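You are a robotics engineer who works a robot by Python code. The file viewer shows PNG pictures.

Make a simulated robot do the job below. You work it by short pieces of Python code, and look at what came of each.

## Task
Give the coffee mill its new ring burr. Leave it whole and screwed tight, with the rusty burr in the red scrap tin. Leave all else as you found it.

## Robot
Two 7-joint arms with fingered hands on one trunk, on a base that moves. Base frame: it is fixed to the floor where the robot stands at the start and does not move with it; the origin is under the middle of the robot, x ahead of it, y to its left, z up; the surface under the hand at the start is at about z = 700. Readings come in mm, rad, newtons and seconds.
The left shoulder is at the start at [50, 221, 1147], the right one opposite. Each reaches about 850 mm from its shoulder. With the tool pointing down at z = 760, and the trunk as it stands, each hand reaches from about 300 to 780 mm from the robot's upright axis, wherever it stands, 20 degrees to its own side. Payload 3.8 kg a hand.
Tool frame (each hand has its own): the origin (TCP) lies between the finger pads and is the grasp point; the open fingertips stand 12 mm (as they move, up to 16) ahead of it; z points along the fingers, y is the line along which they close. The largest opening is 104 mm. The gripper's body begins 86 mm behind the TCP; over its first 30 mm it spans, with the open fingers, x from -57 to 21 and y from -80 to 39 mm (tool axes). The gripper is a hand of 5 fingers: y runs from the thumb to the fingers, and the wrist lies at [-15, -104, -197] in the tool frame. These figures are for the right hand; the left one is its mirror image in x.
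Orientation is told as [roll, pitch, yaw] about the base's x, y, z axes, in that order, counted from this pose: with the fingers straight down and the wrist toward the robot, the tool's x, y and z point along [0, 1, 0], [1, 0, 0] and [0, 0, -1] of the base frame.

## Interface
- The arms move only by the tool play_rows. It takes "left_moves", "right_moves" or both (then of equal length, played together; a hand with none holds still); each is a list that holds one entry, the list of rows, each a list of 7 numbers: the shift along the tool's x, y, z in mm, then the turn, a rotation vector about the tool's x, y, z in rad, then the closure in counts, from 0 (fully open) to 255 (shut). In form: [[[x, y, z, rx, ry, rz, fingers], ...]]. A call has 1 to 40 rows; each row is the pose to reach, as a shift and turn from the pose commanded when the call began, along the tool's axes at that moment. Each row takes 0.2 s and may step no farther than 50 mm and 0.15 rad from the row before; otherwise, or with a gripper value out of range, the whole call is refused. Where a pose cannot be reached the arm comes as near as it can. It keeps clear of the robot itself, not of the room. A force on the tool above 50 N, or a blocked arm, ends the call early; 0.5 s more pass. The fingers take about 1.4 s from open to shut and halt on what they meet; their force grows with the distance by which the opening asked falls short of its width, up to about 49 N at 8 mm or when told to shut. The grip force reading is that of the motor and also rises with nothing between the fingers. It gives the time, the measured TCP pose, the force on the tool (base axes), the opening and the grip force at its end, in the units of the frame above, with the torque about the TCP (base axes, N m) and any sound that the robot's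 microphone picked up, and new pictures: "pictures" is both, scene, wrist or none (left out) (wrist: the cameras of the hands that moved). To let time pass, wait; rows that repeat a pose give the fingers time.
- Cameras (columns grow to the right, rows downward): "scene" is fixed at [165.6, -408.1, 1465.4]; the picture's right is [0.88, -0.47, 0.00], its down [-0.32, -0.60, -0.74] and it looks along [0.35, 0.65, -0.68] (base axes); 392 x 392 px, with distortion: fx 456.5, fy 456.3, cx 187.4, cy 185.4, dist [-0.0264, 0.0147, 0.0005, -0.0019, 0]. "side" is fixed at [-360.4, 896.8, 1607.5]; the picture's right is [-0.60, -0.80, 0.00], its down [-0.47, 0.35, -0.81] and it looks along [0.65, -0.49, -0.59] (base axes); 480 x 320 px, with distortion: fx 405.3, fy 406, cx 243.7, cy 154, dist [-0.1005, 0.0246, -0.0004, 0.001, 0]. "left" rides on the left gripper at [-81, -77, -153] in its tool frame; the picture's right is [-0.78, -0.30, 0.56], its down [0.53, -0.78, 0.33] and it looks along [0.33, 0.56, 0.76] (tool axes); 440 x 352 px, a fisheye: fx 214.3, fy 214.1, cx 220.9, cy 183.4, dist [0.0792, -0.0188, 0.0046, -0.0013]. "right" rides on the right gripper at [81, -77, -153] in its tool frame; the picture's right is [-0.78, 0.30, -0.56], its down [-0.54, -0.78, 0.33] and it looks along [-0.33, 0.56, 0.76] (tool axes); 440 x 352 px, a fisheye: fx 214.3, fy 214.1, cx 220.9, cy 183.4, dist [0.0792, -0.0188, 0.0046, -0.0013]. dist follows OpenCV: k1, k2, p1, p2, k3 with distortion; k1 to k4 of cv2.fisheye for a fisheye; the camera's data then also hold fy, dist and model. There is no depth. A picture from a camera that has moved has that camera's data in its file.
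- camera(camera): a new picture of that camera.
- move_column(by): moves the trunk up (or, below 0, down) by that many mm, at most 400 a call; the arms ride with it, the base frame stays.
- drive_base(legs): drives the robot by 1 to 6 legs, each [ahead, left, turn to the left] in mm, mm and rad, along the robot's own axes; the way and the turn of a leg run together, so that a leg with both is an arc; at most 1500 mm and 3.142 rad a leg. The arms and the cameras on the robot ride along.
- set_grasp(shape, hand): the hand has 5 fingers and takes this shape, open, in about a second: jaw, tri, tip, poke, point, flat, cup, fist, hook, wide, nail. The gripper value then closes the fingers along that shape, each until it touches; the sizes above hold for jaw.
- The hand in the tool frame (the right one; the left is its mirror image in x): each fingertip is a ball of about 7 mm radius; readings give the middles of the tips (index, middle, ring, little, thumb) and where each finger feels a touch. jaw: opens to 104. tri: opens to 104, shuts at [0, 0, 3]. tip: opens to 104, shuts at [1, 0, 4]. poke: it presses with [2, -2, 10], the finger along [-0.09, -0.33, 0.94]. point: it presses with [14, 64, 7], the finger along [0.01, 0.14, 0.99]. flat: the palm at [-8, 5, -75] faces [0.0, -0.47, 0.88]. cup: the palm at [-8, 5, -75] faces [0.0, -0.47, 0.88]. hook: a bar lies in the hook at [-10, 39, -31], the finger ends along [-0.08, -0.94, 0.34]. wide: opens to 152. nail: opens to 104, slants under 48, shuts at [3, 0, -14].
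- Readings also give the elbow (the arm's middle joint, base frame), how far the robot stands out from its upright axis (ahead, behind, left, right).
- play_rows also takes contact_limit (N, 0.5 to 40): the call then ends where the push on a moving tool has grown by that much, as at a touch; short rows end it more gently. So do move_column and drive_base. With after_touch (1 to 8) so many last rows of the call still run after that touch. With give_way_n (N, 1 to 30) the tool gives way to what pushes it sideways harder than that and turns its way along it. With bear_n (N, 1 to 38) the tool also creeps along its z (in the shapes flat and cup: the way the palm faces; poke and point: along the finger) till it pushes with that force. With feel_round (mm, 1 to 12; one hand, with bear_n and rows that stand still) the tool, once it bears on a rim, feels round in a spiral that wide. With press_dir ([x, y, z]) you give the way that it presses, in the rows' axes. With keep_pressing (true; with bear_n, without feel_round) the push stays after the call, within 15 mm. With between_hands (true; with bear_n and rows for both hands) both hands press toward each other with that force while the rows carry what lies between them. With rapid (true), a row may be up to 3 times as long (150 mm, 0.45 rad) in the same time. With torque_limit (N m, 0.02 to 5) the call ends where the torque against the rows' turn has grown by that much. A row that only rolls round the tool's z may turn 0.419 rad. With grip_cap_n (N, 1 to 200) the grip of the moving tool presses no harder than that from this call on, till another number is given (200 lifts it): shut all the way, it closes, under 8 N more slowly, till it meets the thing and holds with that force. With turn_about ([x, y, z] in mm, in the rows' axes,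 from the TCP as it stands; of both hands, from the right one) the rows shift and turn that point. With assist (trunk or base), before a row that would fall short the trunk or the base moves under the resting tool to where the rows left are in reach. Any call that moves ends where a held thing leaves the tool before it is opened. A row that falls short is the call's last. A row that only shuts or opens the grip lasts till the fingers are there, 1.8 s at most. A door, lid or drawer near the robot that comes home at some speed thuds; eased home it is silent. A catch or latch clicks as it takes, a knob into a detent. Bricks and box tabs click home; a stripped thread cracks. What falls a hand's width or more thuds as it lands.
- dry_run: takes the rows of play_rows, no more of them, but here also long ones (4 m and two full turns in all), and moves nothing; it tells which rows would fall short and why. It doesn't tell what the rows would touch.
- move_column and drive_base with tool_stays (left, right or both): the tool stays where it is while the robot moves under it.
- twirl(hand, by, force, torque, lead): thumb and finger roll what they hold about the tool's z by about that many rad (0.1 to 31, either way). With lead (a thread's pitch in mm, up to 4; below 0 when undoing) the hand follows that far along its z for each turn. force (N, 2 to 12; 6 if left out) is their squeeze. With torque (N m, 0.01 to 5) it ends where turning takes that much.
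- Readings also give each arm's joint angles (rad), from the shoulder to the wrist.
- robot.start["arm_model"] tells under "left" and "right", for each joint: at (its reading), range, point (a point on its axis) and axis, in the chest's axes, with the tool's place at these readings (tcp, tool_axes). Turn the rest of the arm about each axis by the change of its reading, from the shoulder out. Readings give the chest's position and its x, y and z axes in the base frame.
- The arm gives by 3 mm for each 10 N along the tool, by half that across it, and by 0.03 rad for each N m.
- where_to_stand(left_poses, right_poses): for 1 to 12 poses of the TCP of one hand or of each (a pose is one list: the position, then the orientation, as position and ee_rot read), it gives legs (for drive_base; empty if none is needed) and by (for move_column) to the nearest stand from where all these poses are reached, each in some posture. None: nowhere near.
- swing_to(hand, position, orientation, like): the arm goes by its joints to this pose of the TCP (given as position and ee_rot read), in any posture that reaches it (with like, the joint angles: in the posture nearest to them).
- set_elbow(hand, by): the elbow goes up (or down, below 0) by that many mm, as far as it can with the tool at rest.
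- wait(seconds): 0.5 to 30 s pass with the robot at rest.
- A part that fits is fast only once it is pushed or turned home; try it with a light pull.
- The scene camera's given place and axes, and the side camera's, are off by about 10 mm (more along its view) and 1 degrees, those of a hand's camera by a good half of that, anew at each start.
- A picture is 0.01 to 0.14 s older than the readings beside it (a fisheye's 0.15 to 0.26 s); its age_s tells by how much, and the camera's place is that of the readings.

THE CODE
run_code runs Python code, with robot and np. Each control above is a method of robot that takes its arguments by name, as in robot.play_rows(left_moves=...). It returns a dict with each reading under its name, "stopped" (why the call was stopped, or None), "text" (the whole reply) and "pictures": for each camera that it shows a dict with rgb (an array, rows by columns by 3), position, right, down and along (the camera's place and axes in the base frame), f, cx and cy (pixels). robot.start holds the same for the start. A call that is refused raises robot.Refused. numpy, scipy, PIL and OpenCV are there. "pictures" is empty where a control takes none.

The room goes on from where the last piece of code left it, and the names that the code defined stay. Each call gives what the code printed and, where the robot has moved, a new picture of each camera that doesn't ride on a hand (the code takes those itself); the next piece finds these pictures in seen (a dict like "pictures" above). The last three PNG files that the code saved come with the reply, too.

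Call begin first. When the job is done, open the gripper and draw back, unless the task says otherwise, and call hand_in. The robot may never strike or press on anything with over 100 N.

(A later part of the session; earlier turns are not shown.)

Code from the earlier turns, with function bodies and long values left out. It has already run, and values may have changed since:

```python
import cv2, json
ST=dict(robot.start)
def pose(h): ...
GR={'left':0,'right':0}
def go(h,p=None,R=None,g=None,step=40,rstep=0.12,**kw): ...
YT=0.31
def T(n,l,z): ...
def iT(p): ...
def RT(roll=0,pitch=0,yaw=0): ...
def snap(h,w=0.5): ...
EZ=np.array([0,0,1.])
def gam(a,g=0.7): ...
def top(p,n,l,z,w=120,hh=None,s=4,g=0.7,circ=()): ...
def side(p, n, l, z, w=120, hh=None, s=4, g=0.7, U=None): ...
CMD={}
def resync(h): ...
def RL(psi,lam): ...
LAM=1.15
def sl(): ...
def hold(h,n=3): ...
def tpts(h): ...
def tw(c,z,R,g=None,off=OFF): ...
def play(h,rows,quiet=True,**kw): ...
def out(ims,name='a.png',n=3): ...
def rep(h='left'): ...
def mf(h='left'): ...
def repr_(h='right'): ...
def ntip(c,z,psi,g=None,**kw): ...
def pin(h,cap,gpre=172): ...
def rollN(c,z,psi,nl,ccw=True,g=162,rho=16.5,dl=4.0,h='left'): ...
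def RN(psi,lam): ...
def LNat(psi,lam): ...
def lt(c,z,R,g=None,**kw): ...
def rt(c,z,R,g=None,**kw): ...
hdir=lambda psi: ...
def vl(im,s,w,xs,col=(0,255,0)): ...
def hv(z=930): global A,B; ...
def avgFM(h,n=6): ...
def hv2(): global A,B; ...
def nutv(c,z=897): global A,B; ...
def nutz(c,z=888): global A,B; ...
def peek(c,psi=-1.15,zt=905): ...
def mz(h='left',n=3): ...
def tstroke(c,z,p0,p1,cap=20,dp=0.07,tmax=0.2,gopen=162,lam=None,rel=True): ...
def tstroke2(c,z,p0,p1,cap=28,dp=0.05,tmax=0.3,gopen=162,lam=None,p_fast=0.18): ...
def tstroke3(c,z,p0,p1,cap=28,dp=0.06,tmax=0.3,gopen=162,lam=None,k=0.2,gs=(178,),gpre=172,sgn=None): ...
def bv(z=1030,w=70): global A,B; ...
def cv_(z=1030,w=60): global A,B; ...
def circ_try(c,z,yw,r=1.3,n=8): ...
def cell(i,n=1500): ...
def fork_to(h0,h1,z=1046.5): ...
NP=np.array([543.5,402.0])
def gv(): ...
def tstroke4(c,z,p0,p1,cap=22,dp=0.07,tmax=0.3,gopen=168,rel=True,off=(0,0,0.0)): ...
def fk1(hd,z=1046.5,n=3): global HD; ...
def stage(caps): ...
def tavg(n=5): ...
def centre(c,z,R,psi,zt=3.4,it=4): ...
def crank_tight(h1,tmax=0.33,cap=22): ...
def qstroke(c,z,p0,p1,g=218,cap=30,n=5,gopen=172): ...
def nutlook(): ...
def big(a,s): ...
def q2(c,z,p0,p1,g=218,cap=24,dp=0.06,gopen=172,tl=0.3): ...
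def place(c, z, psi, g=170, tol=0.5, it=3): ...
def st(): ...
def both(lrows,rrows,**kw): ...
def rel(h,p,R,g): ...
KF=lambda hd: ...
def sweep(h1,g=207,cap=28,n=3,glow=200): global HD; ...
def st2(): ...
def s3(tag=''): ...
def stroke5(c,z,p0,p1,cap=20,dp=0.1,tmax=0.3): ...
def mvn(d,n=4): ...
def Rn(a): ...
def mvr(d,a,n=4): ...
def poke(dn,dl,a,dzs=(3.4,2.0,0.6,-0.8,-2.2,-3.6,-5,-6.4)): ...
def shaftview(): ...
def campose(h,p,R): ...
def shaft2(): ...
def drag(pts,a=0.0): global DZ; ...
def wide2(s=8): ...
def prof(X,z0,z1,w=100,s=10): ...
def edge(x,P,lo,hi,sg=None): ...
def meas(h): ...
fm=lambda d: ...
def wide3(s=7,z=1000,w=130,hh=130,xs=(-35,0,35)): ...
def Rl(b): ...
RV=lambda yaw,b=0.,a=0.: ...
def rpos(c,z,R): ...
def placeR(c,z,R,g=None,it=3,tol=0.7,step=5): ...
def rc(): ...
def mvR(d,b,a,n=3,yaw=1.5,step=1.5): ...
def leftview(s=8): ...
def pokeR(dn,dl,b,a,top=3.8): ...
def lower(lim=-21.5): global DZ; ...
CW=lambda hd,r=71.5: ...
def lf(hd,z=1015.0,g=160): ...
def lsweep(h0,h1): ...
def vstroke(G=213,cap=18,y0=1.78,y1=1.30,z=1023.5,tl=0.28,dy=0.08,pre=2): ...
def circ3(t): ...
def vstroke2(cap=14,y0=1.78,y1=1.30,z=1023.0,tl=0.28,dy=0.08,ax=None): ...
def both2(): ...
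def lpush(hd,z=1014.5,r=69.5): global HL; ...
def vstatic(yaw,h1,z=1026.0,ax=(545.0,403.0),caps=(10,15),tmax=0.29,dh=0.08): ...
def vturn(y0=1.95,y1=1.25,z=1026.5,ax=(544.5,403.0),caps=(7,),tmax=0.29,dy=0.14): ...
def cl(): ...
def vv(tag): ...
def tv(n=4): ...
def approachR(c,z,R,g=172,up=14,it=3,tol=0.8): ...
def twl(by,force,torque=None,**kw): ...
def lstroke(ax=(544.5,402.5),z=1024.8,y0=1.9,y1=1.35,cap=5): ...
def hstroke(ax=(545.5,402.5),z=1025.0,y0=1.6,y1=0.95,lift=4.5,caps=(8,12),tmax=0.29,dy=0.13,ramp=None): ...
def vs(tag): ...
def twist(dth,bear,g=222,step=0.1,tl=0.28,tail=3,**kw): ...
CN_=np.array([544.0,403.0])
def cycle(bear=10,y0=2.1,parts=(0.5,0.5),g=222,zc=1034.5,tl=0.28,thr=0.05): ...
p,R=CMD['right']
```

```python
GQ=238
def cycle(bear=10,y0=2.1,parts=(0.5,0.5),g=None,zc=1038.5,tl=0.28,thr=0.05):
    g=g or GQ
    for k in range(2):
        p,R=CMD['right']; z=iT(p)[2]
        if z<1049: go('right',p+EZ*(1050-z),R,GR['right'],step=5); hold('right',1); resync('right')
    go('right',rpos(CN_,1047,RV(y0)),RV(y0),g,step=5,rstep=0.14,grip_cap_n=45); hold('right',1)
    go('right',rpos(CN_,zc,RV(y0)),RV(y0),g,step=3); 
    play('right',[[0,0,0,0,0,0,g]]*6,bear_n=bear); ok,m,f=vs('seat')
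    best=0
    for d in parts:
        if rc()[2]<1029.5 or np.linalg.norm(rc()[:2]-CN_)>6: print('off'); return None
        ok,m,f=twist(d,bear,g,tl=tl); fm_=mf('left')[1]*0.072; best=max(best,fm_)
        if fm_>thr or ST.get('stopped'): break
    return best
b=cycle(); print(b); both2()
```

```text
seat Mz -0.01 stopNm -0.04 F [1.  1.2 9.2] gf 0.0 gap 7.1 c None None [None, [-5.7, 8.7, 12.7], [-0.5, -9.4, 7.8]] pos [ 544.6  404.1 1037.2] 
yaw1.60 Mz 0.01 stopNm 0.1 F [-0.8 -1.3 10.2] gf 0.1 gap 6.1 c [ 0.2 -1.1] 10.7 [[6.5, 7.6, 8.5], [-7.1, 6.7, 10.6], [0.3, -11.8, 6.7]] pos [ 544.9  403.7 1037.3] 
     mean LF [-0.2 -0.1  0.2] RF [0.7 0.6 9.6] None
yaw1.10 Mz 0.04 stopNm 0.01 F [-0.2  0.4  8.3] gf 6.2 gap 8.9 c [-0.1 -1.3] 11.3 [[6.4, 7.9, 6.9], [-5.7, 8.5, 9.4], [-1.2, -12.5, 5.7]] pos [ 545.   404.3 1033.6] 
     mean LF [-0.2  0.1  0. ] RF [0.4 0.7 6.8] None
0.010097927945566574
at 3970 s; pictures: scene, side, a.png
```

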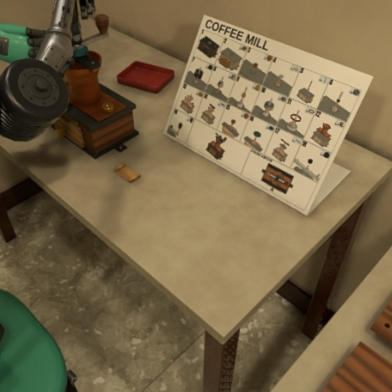

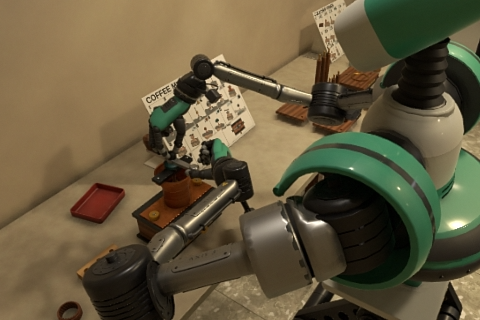

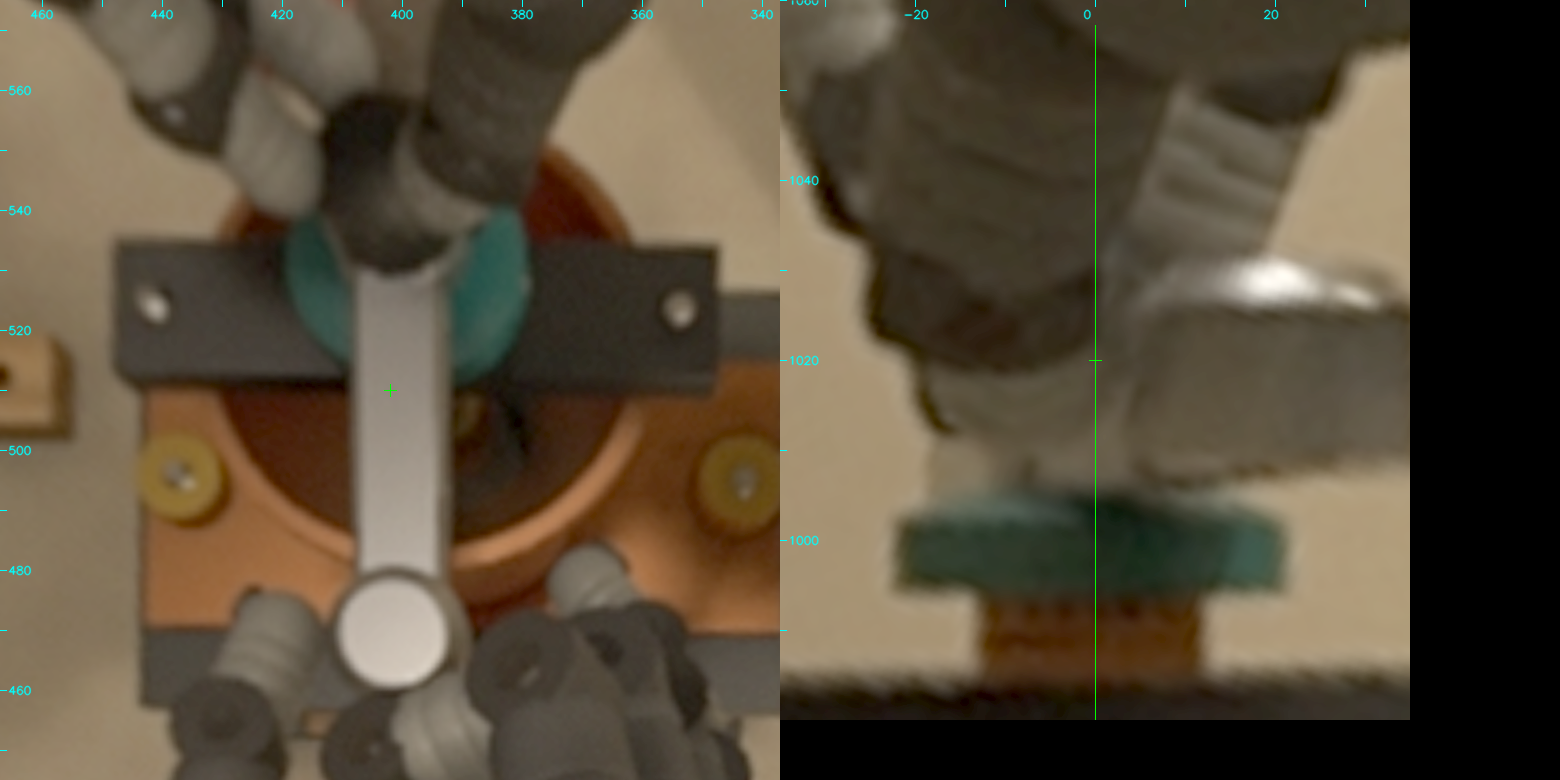

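```python
for i in range(5):
    b=cycle(parts=(0.55,0.55),y0=2.15); print('== cycle',i,b)
    if b is None or b>0.05: break
both2()
```

```text
>> stopped in row 3 (right hand): the held thing left the tool; the commanded pose is now the measured one
seat Mz 0.01 stopNm -0.01 F [ 0.6 -0.1  9.5] gf 0.1 gap 6.9 c None None [None, [-6.5, 7.2, 10.0], [-0.3, -7.4, 5.6]] pos [ 543.3  403.5 1036.5] 
yaw1.60 Mz 0.03 stopNm -0.01 F [ 1.7  0.6 10.4] gf 0.0 gap 8.6 c [2.2 1.3] 10.2 [[9.8, 8.2, 8.5], [-6.3, 7.0, 9.2], [0.2, -8.7, 5.5]] pos [ 544.4  403.9 1036. ] 
     mean LF [-0.3  0.1 -0.1] RF [0.2 0.7 9.7] None
yaw1.05 Mz -0.01 stopNm 0.03 F [-0.9 -2.5 16.3] gf 0.0 gap 8.7 c None None [None, [-3.8, 9.5, 11.9], [0.1, -13.3, 7.5]] pos [ 545.4  402.2 1033.2] 
     mean LF [0.2 0.2 0.1] RF [-0.1  0.5  8.2] None
== cycle 0 0.015658015761467636
seat Mz 0.01 stopNm 0.01 F [-0.4  0.6  9.8] gf 0.0 gap 8.4 c [3.  1.3] 10.2 [[5.4, 11.2, 12.0], [-4.9, 7.7, 11.2], [1.2, -8.8, 7.1]] pos [ 543.3  404.4 1038.2] 
yaw1.60 Mz 0.05 stopNm 0.08 F [-0.7  0.  10.2] gf 0.0 gap 6.6 c None None [None, [-5.2, 8.2, 11.4], [0.0, -14.2, 10.3]] pos [ 544.9  406.5 1037.1] 
     mean LF [-0.1  0.1  0.1] RF [-0.4  0.6 10.6] None
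yaw1.05 Mz 0.04 stopNm -0.03 F [0.6 0.6 7.2] gf 0.1 gap 7.0 c [ 0.8 -1.1] 11.4 [[5.1, 9.4, 8.2], [-5.1, 8.6, 10.1], [-0.5, -12.4, 6.6]] pos [ 544.   405.6 1033.5] 
     mean LF [-0.1 -0.1  0.1] RF [0.4 0.5 7.2] None
== cycle 1 0.007162318561656317
seat Mz -0.01 stopNm -0.02 F [ 1.   0.2 10.7] gf 0.1 gap 7.1 c None None [None, [-5.3, 6.5, 10.9], None] pos [ 544.2  404.1 1040.5] 
yaw1.60 Mz 0.03 stopNm -0.04 F [ 0.6 -0.1  5.9] gf 0.0 gap 8.2 c [ 1.5 -0.1] 12.0 [[7.5, 10.3, 6.8], [-5.5, 9.7, 10.5], [0.1, -12.0, 6.2]] pos [ 545.2  404.6 1034.2] 
     mean LF [ 0.1  0.1 -0.3] RF [ 0.4 -0.1  7.7] None
yaw1.05 Mz 0.01 stopNm -0.04 F [0.2 0.4 8.2] gf 0.0 gap 7.8 c [ 3.5 -0.6] 12.3 [[8.4, 10.6, 9.1], [-4.8, 8.4, 9.9], [-0.3, -12.3, 7.7]] pos [ 545.7  403.8 1034.3] 
     mean LF [-0.2 -0.1  0.1] RF [ 0.3  0.1 10.8] None
== cycle 2 0.007569235389094725
seat Mz -0.02 stopNm 0.03 F [ 1.8 -0.5 11.7] gf 0.0 gap 7.0 c None None [None, [-4.8, 5.9, 11.5], None] pos [ 544.2  404.5 1041.5] 
yaw1.60 Mz 0.03 stopNm -0.02 F [0.6 0.6 7.5] gf 0.2 gap 6.0 c [ 0.7 -0.1] 10.5 [[6.4, 8.7, 8.1], [-4.8, 8.8, 12.2], [1.0, -10.6, 5.2]] pos [ 543.6  405.1 1033.8] 
     mean LF [0.1 0.1 0.1] RF [0.2 0.8 9.8] None
yaw1.05 Mz 0.07 stopNm 0.03 F [-0.1  1.1 10.9] gf 0.0 gap 8.4 c None None [None, [-6.1, 6.6, 9.5], [1.3, -9.4, 4.5]] pos [ 544.3  404.8 1035.2] 
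     mean LF [0.2 0.1 0. ] RF [ 0.7  0.5 10.3] None
== cycle 3 0.010558351804204735
seat Mz -0.04 stopNm 0.01 F [-0.2  0.4  9.7] gf 0.1 gap 8.7 c None None [None, [-5.0, 5.5, 11.0], None] pos [ 543.5  403.7 1041.6] 
yaw1.60 Mz -0.03 stopNm -0.01 F [0.3 1.  4.9] gf 0.0 gap 7.2 c [1.3 0.1] 10.9 [[7.0, 9.4, 7.1], [-4.5, 9.3, 11.0], [0.2, -10.8, 4.1]] pos [ 544.2  403.2 1032.8] 
     mean LF [ 0.2 -0.1 -0. ] RF [0.2 0.4 7. ] None
yaw1.05 Mz 0.02 stopNm 0.02 F [1.9 0.9 6.1] gf 0.1 gap 9.7 c None None [[8.9, 10.3, 7.6], [-4.9, 8.7, 11.7], None] pos [ 545.9  404.7 1034.1] 
     mean LF [ 0.1  0.3 -0.1] RF [ 0.9 -0.1  9.8] None
== cycle 4 0.020377516406892004
at 4031 s; pictures: scene, side, a.png
```

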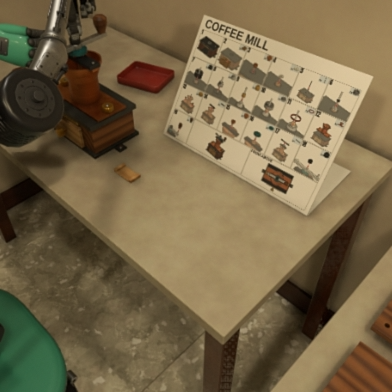

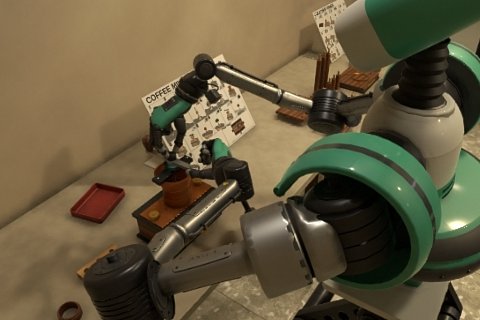

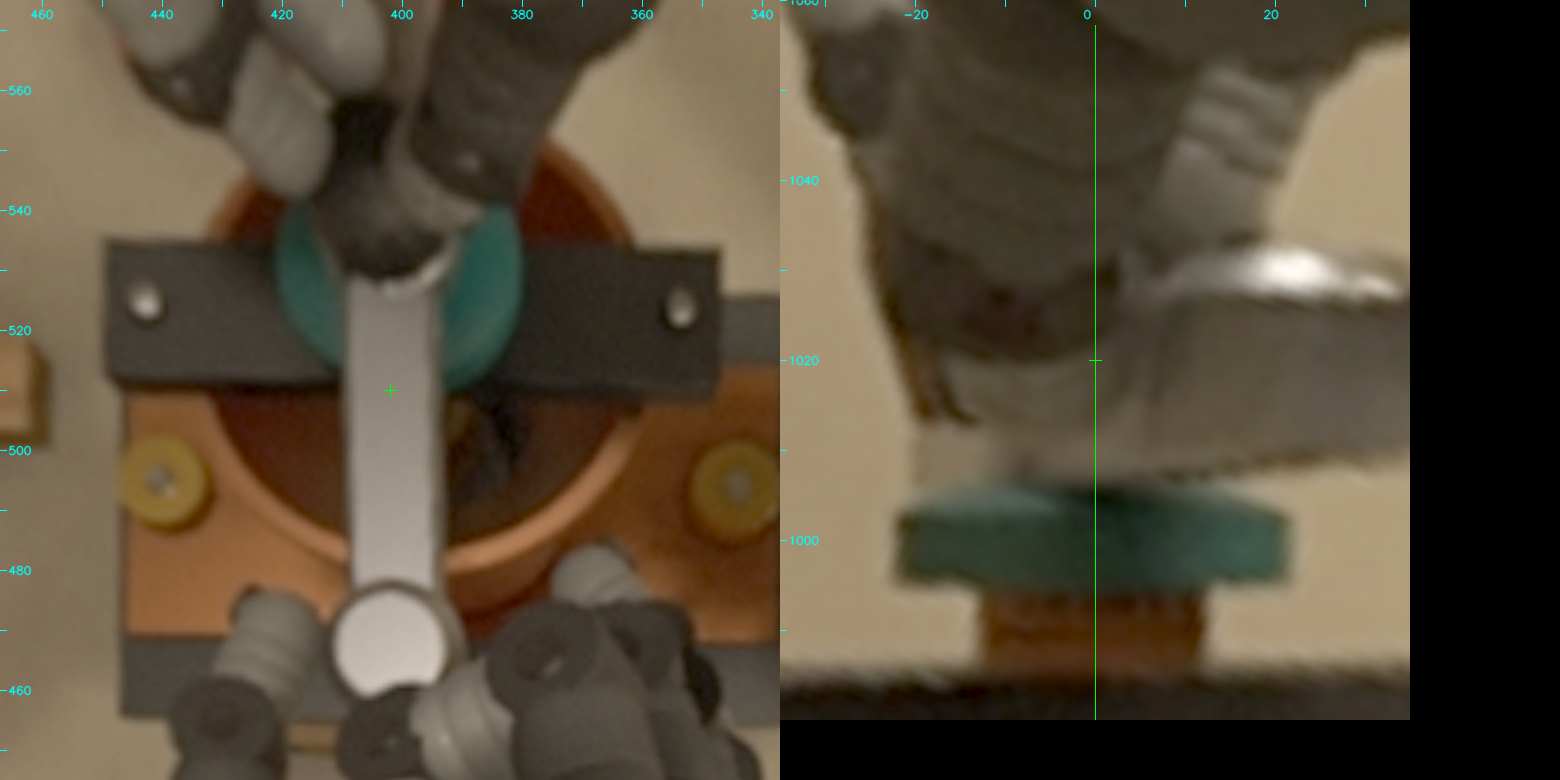

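```python
hold('right',1); repr_('right')
B1=snap('right',0)['raw']['rgb'].copy()
p,R=CMD['right']; go('right',p+EZ*18,R,GQ,step=6); hold('right',2)
if iT(pose('right')[0])[2]<1050: p,R=CMD['right']; go('right',p+EZ*8,R,GQ,step=6); hold('right',2)
repr_('right')
B2=snap('right',0)['raw']['rgb'].copy()
def crop(a,x0=160,y0=130,w=110,s=8): return gam(cv2.resize(np.ascontiguousarray(a[y0:y0+w,x0:x0+w]),None,fx=s,fy=s,interpolation=cv2.INTER_CUBIC),0.6)
# project the TCP
d=np.array([0,0,3.5])-np.array([81,-77,-153.]); v=np.array([d@np.array([-0.78,0.30,-0.56]),d@np.array([-0.54,-0.78,0.33]),d@np.array([-0.33,0.56,0.76])]); th=np.arctan2(np.hypot(*v[:2]),v[2]); u=np.array([220.9,183.4])+214.3*th*v[:2]/np.hypot(*v[:2]); print(u)
x0,y0=int(u[0]-50),int(u[1]-50)
out([crop(B1,x0,y0,100),crop(B2,x0,y0,100)],'a.png')
```

```text
4031.8 tcp [ 544.7  403.8 1035.5] d [-0.5  0.2 -2.1] mF [ 0.4 -0.2  8.4] M [0.0, 0.03, -0.07] gap 8.5 gf 0.0 tips [[9.2, 10.1, 4.1], [-9.6, 11.4, 4.6], [0.1, -12.5, 2.6]] 
     touch [(0, [8.4, 9.5, 7.8]), (1, [-6.1, 7.3, 7.8]), (4, [0.2, -11.9, 6.9])] 
4033.3 tcp [ 545.   401.9 1050.1] d [-0.2 -1.7 -5.5] mF [-0.2  0.3  0.2] M [0.02, 0.01, -0.01] gap 9.8 gf 0.0 tips [[8.3, 11.1, 3.9], [-8.8, 11.4, 2.8], [0.5, -10.9, 2.2]] 
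     touch [] 
[219.4 223. ]
at 4033 s; pictures: scene, side, a.png
```

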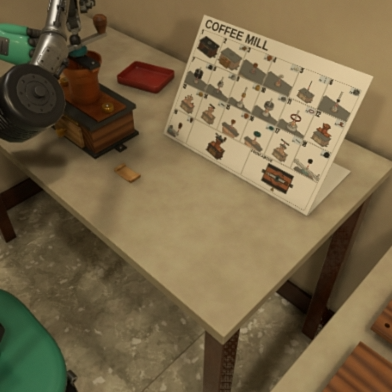

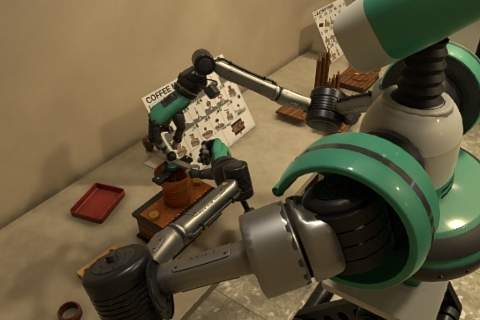

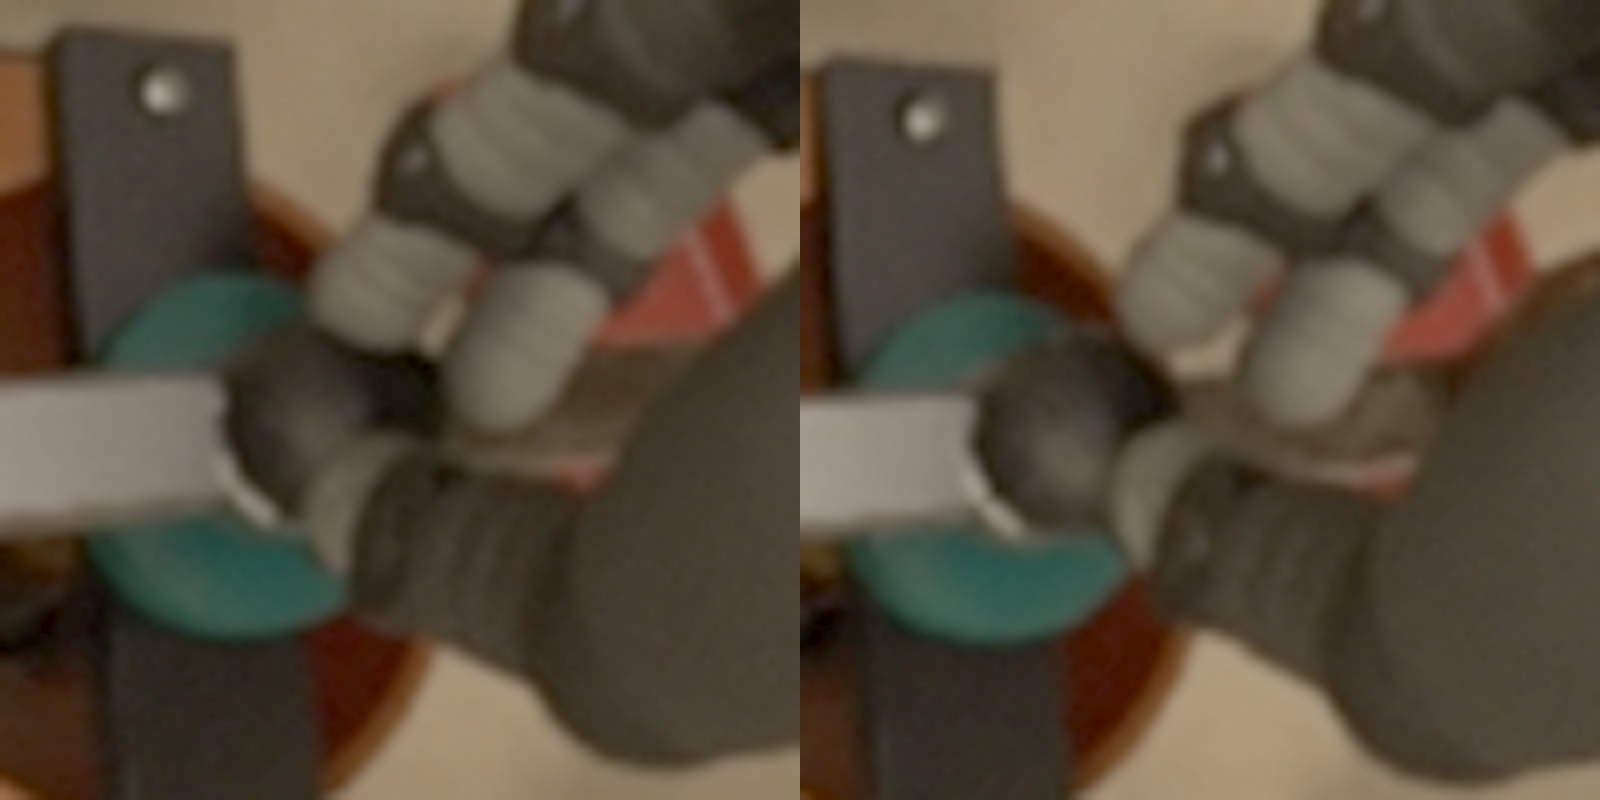

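```python
resync('right'); p,R=CMD['right']; go('right',p+EZ*15,RV(1.5),GQ,step=6,rstep=0.08); hold('right',1)
go('left',*tw(CW(0.12,72),1046,RL(-1.5,LAM),160),step=8); go('left',*tw((500,418),1036,RL(-1.5,LAM),90),step=8,contact_limit=2.5); hold('left',3)
ims=[]
for k in range(1):
    A=snap('left',0); print(iT(A['position'])); ims.append(vl(side(A,*NP,1012,60,60,15,g=0.5),15,60,(0,)))
out(ims,'a.png')
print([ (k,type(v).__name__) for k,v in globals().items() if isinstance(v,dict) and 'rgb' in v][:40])
```

```text
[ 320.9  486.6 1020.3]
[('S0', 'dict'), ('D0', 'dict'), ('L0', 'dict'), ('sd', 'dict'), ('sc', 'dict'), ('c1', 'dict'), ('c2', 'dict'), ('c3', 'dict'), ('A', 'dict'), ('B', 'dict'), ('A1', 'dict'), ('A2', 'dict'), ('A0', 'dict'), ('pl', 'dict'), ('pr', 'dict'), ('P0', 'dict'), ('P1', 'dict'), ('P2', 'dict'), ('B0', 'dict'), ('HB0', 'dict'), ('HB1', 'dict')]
at 4039 s; pictures: scene, side, a.png
```

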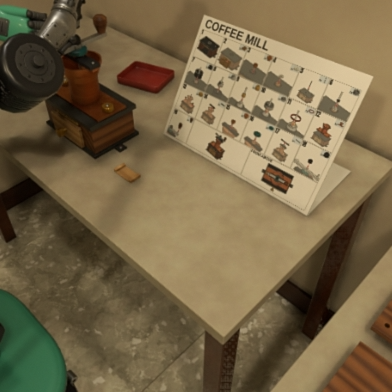

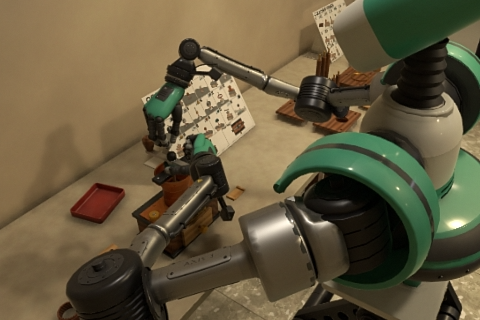

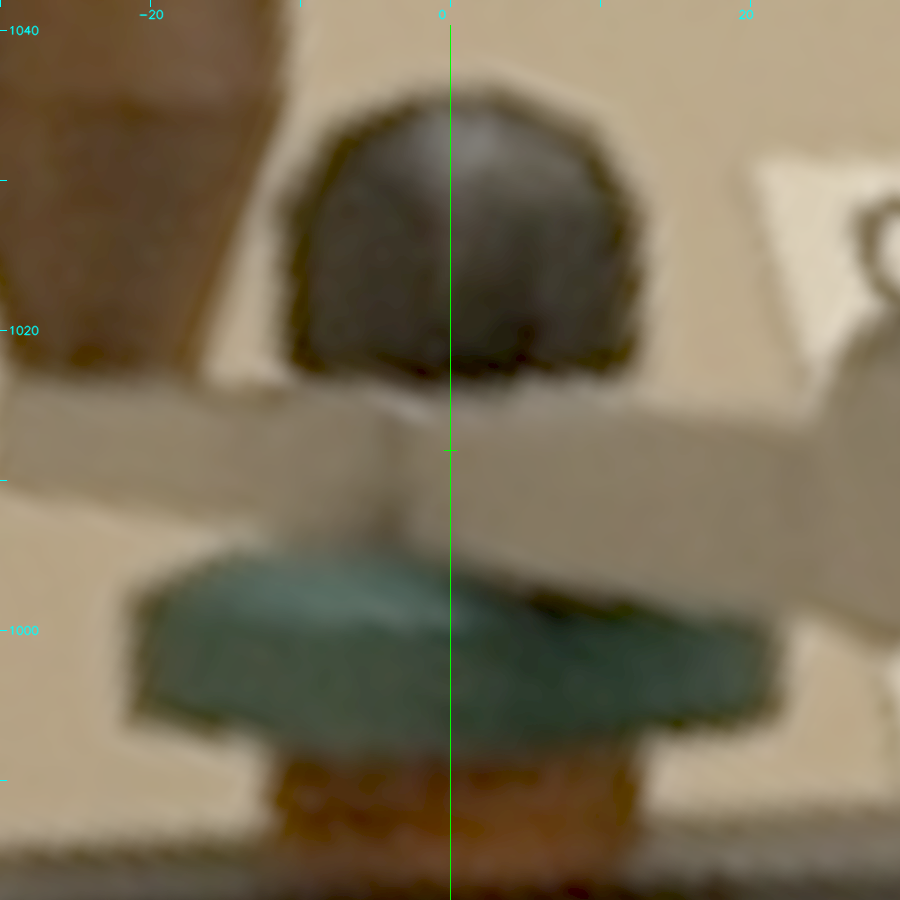

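```python
go('left',*tw(CW(0.08,72),1046,RL(-1.45,LAM),160),step=8); hold('left',1)
r=go('left',*tw(CW(0.03,69.5),1014.5,RL(-1.48,LAM),160),step=5,contact_limit=2.5); hold('left',2); rep()
lpush(0.13); hold('left',2); rep()
def seat(bear,y0=2.15,g=None,zc=1042):
    g=g or GQ
    for k in range(2):
        p,R=CMD['right']; z=iT(p)[2]
        if z<1049: go('right',p+EZ*(1052-z),R,GR['right'],step=5); hold('right',2); resync('right')
    go('right',rpos(CN_,1050,RV(y0)),RV(y0),g,step=5,rstep=0.14,grip_cap_n=45); hold('right',1)
    go('right',rpos(CN_,zc,RV(y0)),RV(y0),g,step=3)
    play('right',[[0,0,0,0,0,0,g]]*8,bear_n=bear); return vs('seat')
resync('right'); seat(12)
for tl in (0.04,0.08):
    twist(0.5,12,GQ,step=0.1,tl=tl,tail=0)
both2()
```

```text
4043.1 tip [ 473.7  401.  1015.4] d [-0.1  0.1  0.9] F [ 1.2 -0.3  0.1] M [-0. -0.  0.] gap 38.9 gf 0.0 I [0.2, 25.7, 3.7] T [0.5, -27.4, 2.9] touch [] 
4044.3 tip [ 475.8  392.6 1015.4] d [ 1.4 -1.4  0.9] F [ 0.3 -0.6  0.2] M [-0.  0. -0.] gap 38.9 gf 0.1 I [0.2, 25.7, 3.7] T [0.5, -27.4, 2.9] touch [] 
seat Mz -0.01 stopNm 0.02 F [ 0.4  1.2 14. ] gf 0.1 gap 4.4 c [1.4 1.7] 9.4 [[6.7, 9.4, 9.2], [-5.1, 8.4, 11.4], [1.1, -7.7, 9.1]] pos [ 545.5  405.1 1040.7] 
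   >> stopped in row 5 (right hand): the torque grew by the amount asked; the commanded pose is now the measured one
yaw1.66 Mz 0.0 stopNm -0.03 F [-0.1 -0.1  3.6] gf 0.1 gap 6.4 c None None [None, None, None] pos [ 547.1  405.  1038.5] stopped in row 5 (right hand): the torque grew by the amount asked; the commanded pose is now the measured one
     mean LF [ 0.   0.1 -0.3] RF [ 0.1  0.8 10. ] None
yaw1.16 Mz -0.02 stopNm -0.03 F [ 0.4 -0.3  8.7] gf 0.1 gap 6.9 c None None [None, [-6.5, 5.8, 9.6], [-0.7, -11.9, 5.1]] pos [ 546.7  407.2 1036.3] 
     mean LF [ 0.   0.1 -0.3] RF [ 0.1  0.8 10. ] None
at 4052 s; pictures: scene, side, a.png
```

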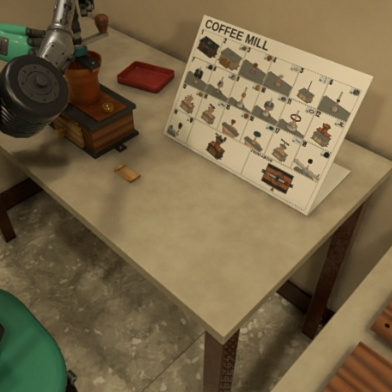

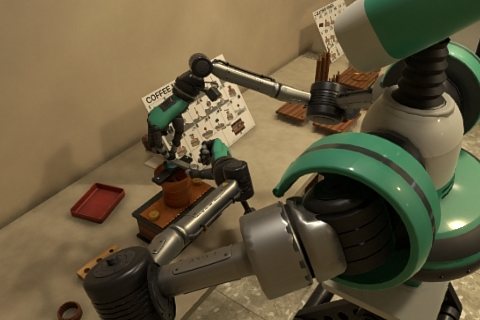

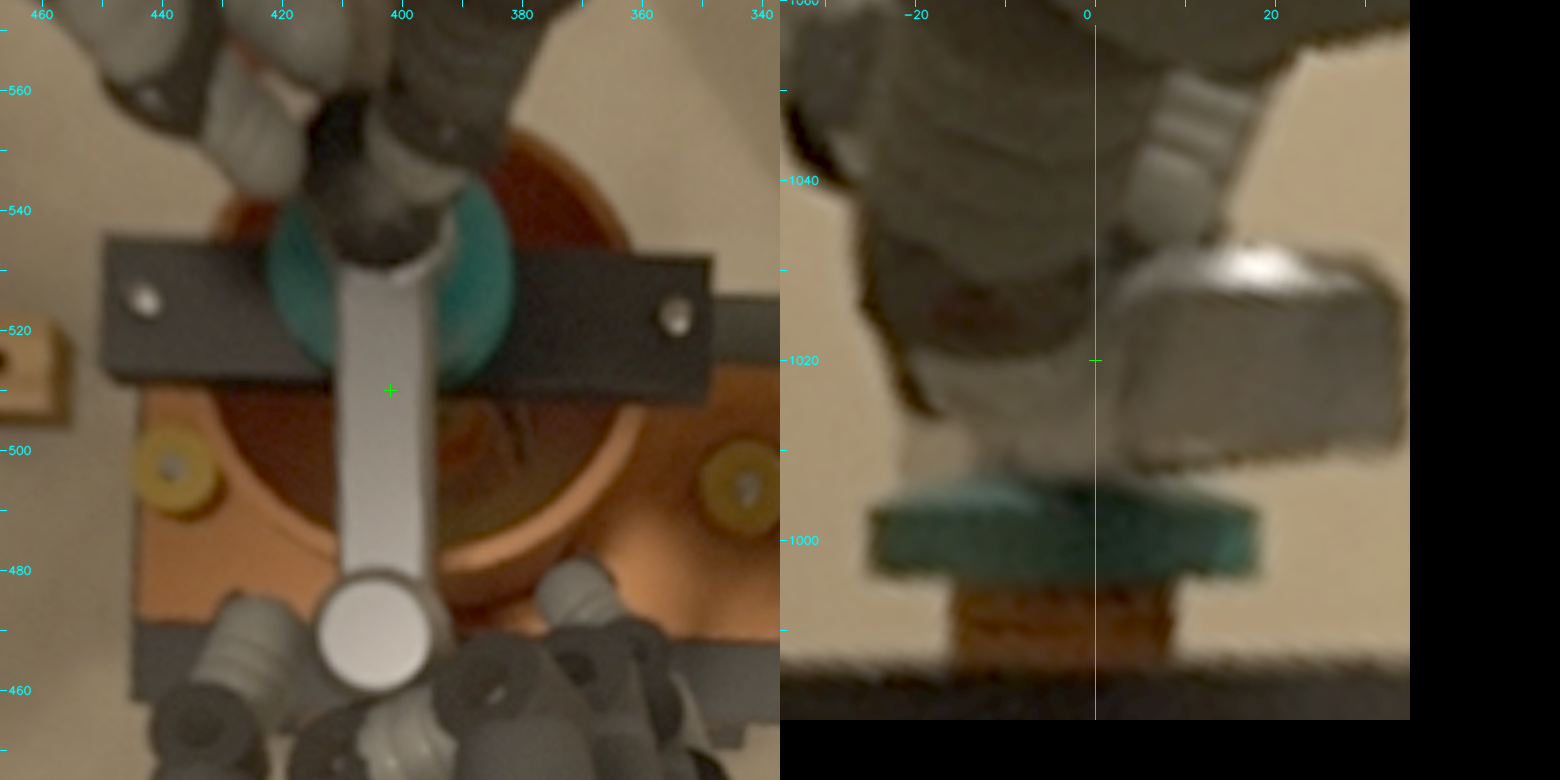

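```python
resync('right'); p,R=CMD['right']; go('right',p+EZ*14,R,GQ,step=6); hold('right',1)
go('left',*tw(CW(0.12,72),1046,RL(-1.5,LAM),160),step=8); go('left',*tw((490,421),1038,RL(-1.5,LAM),90),step=8,contact_limit=2.5); hold('left',3)
def cl(): 
    A=snap('left',0); return side(A,*NP,1022,64,64,10,g=0.5)
ims=[cl()]
resync('right'); seat(12,y0=1.95); ims.append(cl())
for k in range(4):
    twist(0.2,12,GQ,step=0.1,tl=0.28,tail=0); ims.append(cl())
out(ims,'a.png',3)
```

```text
seat Mz -0.03 stopNm 0.04 F [-0.5  0.2 12.4] gf 0.1 gap 6.1 c None None [None, [-7.0, 6.3, 10.1], None] pos [ 543.3  402.9 1040.5] 
yaw1.75 Mz -0.02 stopNm -0.03 F [-1.9  0.4 12.9] gf 0.0 gap 6.1 c None None [None, [-6.4, 9.0, 11.2], None] pos [ 543.4  402.1 1040.5] 
     mean LF [-0.2 -0.1  0. ] RF [-0.4  1.   9.8] None
yaw1.56 Mz 0.02 stopNm -0.05 F [-1.2  0.9 10.1] gf 0.0 gap 6.0 c None None [None, [-6.1, 9.3, 10.4], None] pos [ 543.1  402.5 1041.9] 
     mean LF [-0.2 -0.1  0. ] RF [-0.4  1.   9.8] None
yaw1.35 Mz 0.02 stopNm -0.06 F [1.1 1.8 3.4] gf 0.1 gap 6.0 c None None [None, [-5.6, 10.5, 12.6], None] pos [ 544.2  401.9 1036.9] 
     mean LF [-0.2 -0.1  0. ] RF [-0.4  1.   9.8] None
yaw1.15 Mz 0.0 stopNm 0.01 F [ 0.4 -0.3  7.7] gf 0.0 gap 6.4 c [0.9 0. ] 11.7 [[8.5, 8.9, 8.0], [-4.9, 10.1, 10.2], [-1.0, -11.5, 6.6]] pos [ 545.5  400.6 1035.8] 
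     mean LF [-0.2 -0.1  0. ] RF [-0.4  1.   9.8] None
at 4067 s; pictures: scene, side, a.png
```

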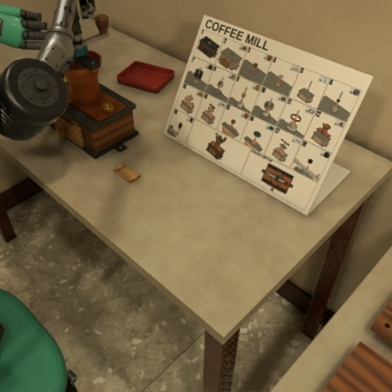

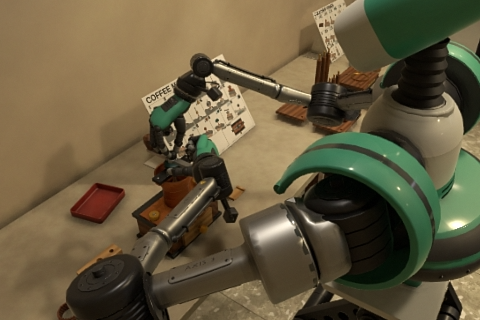

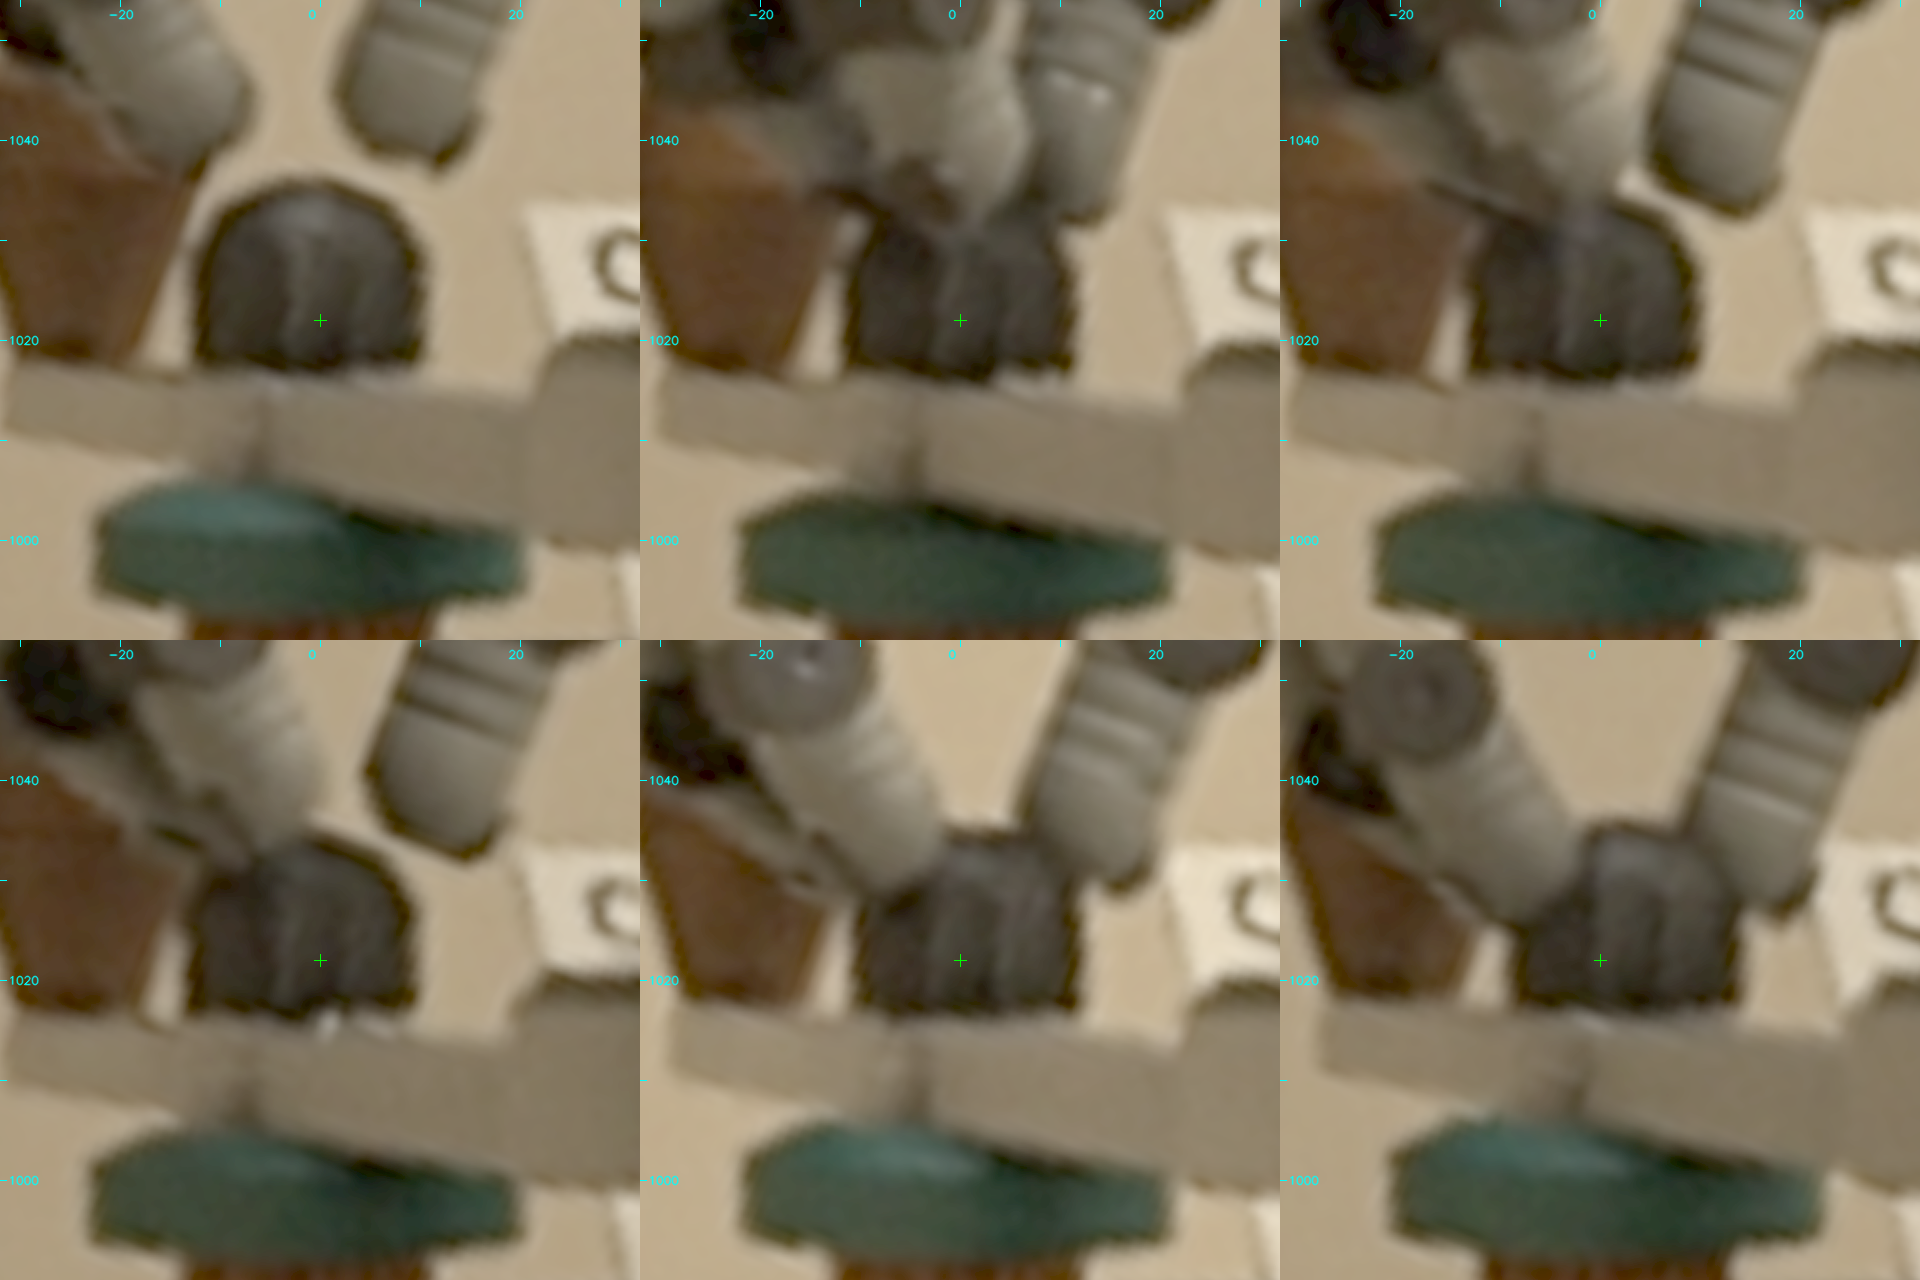

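```python
resync('right'); p,R=CMD['right']; go('right',p+EZ*25,R,GQ,step=8); hold('right',1)
p,R=CMD['right']
if iT(p)[2]<1080: go('right',p+EZ*(1085-iT(p)[2]),R,GQ,step=8)
play('right',[[0,0,0,0,0,0,165]],grip_cap_n=4); hold('right',2); resync('right')
go('right',T(*KF(0.0),1090),RT(0,0,1.5),165,step=15,rstep=0.08); hold('right',3); resync('right'); repr_('right')
B=snap('right',0); A=snap('left',0)
out([top(B,*KF(0.0),1050,110,110,7,g=0.6,circ=(15,)),vl(side(A,*NP,1022,64,64,10,g=0.5),10,64,(0,))],'a.png')
```

```text
4073.9 tcp [ 619.6  402.2 1090.1] d [0. 0. 0.] mF [0.4 0.3 0.2] M [-0.02, -0.01, 0.02] gap 36.8 gf 0.1 tips [[9.0, 26.3, 4.6], [-9.3, 24.5, 4.1], [-0.3, -25.9, 3.2]] 
     touch []
at 4074 s; pictures: scene, side, a.png
```

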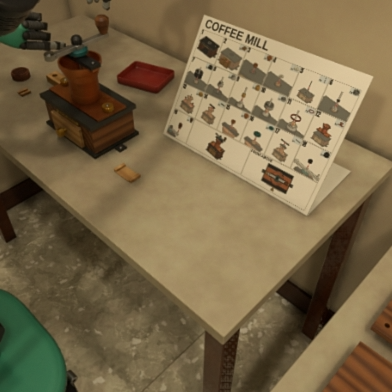

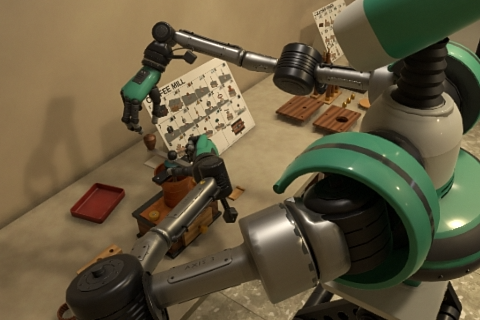

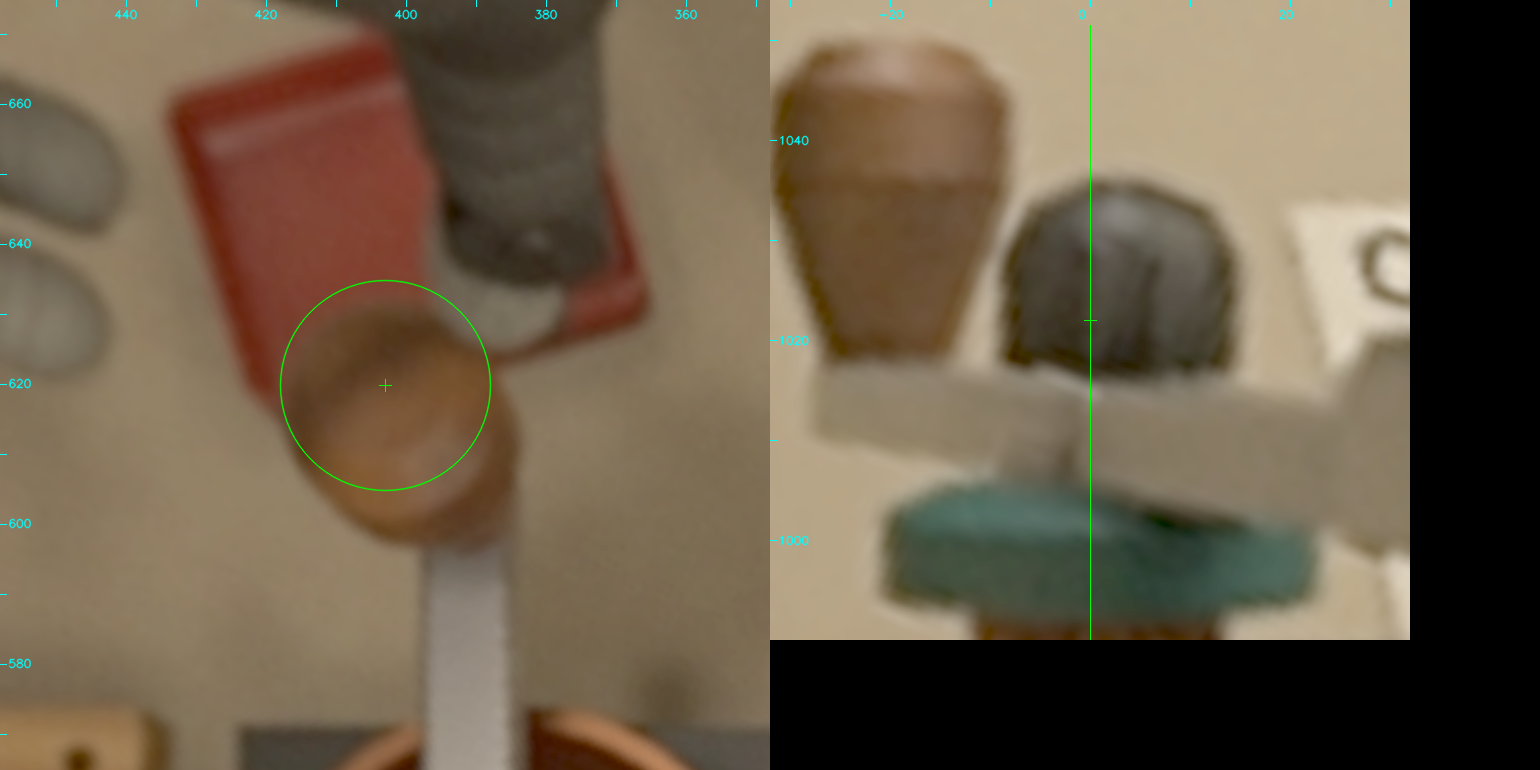

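```python
AX=np.array([543.3,402.5]); AXF=AX.copy()
r=go('right',T(*KF(0.0),1046.5),RT(0,0,1.5),165,step=6,contact_limit=2.5); hold('right',2); repr_('right'); HD=0.0
ok=fork_to(0.0,-1.15); HD=-1.15
def cl(): 
    A=snap('left',0); return side(A,*NP,1026,32,24,14,g=0.4)
ims=[]
for hd in np.arange(-1.15,-0.5,0.08):
    fk1(hd,n=1); ims.append(cl())
print(HD,mf('right')); out(ims,'a.png',3)
```

```text
4076.8 tcp [ 619.8  402.1 1044.2] d [ 0.  -0.4 -2.3] mF [0.3 0.2 0.2] M [-0.02, -0.02, 0.01] gap 36.8 gf 0.1 tips [[9.0, 26.3, 4.6], [-9.3, 24.5, 4.1], [-0.3, -25.9, 3.2]] 
     touch [] 
-0.42 [-0.1 -0.4 -0.1] [] 
-0.84 [ 0.2  0.2 -0. ] [] 
-1.15 [ 0.  -0.3 -0. ] [] 
-0.5099999999999993 [-0.  -0.2  0.2]
at 4095 s; pictures: scene, side, a.png
```

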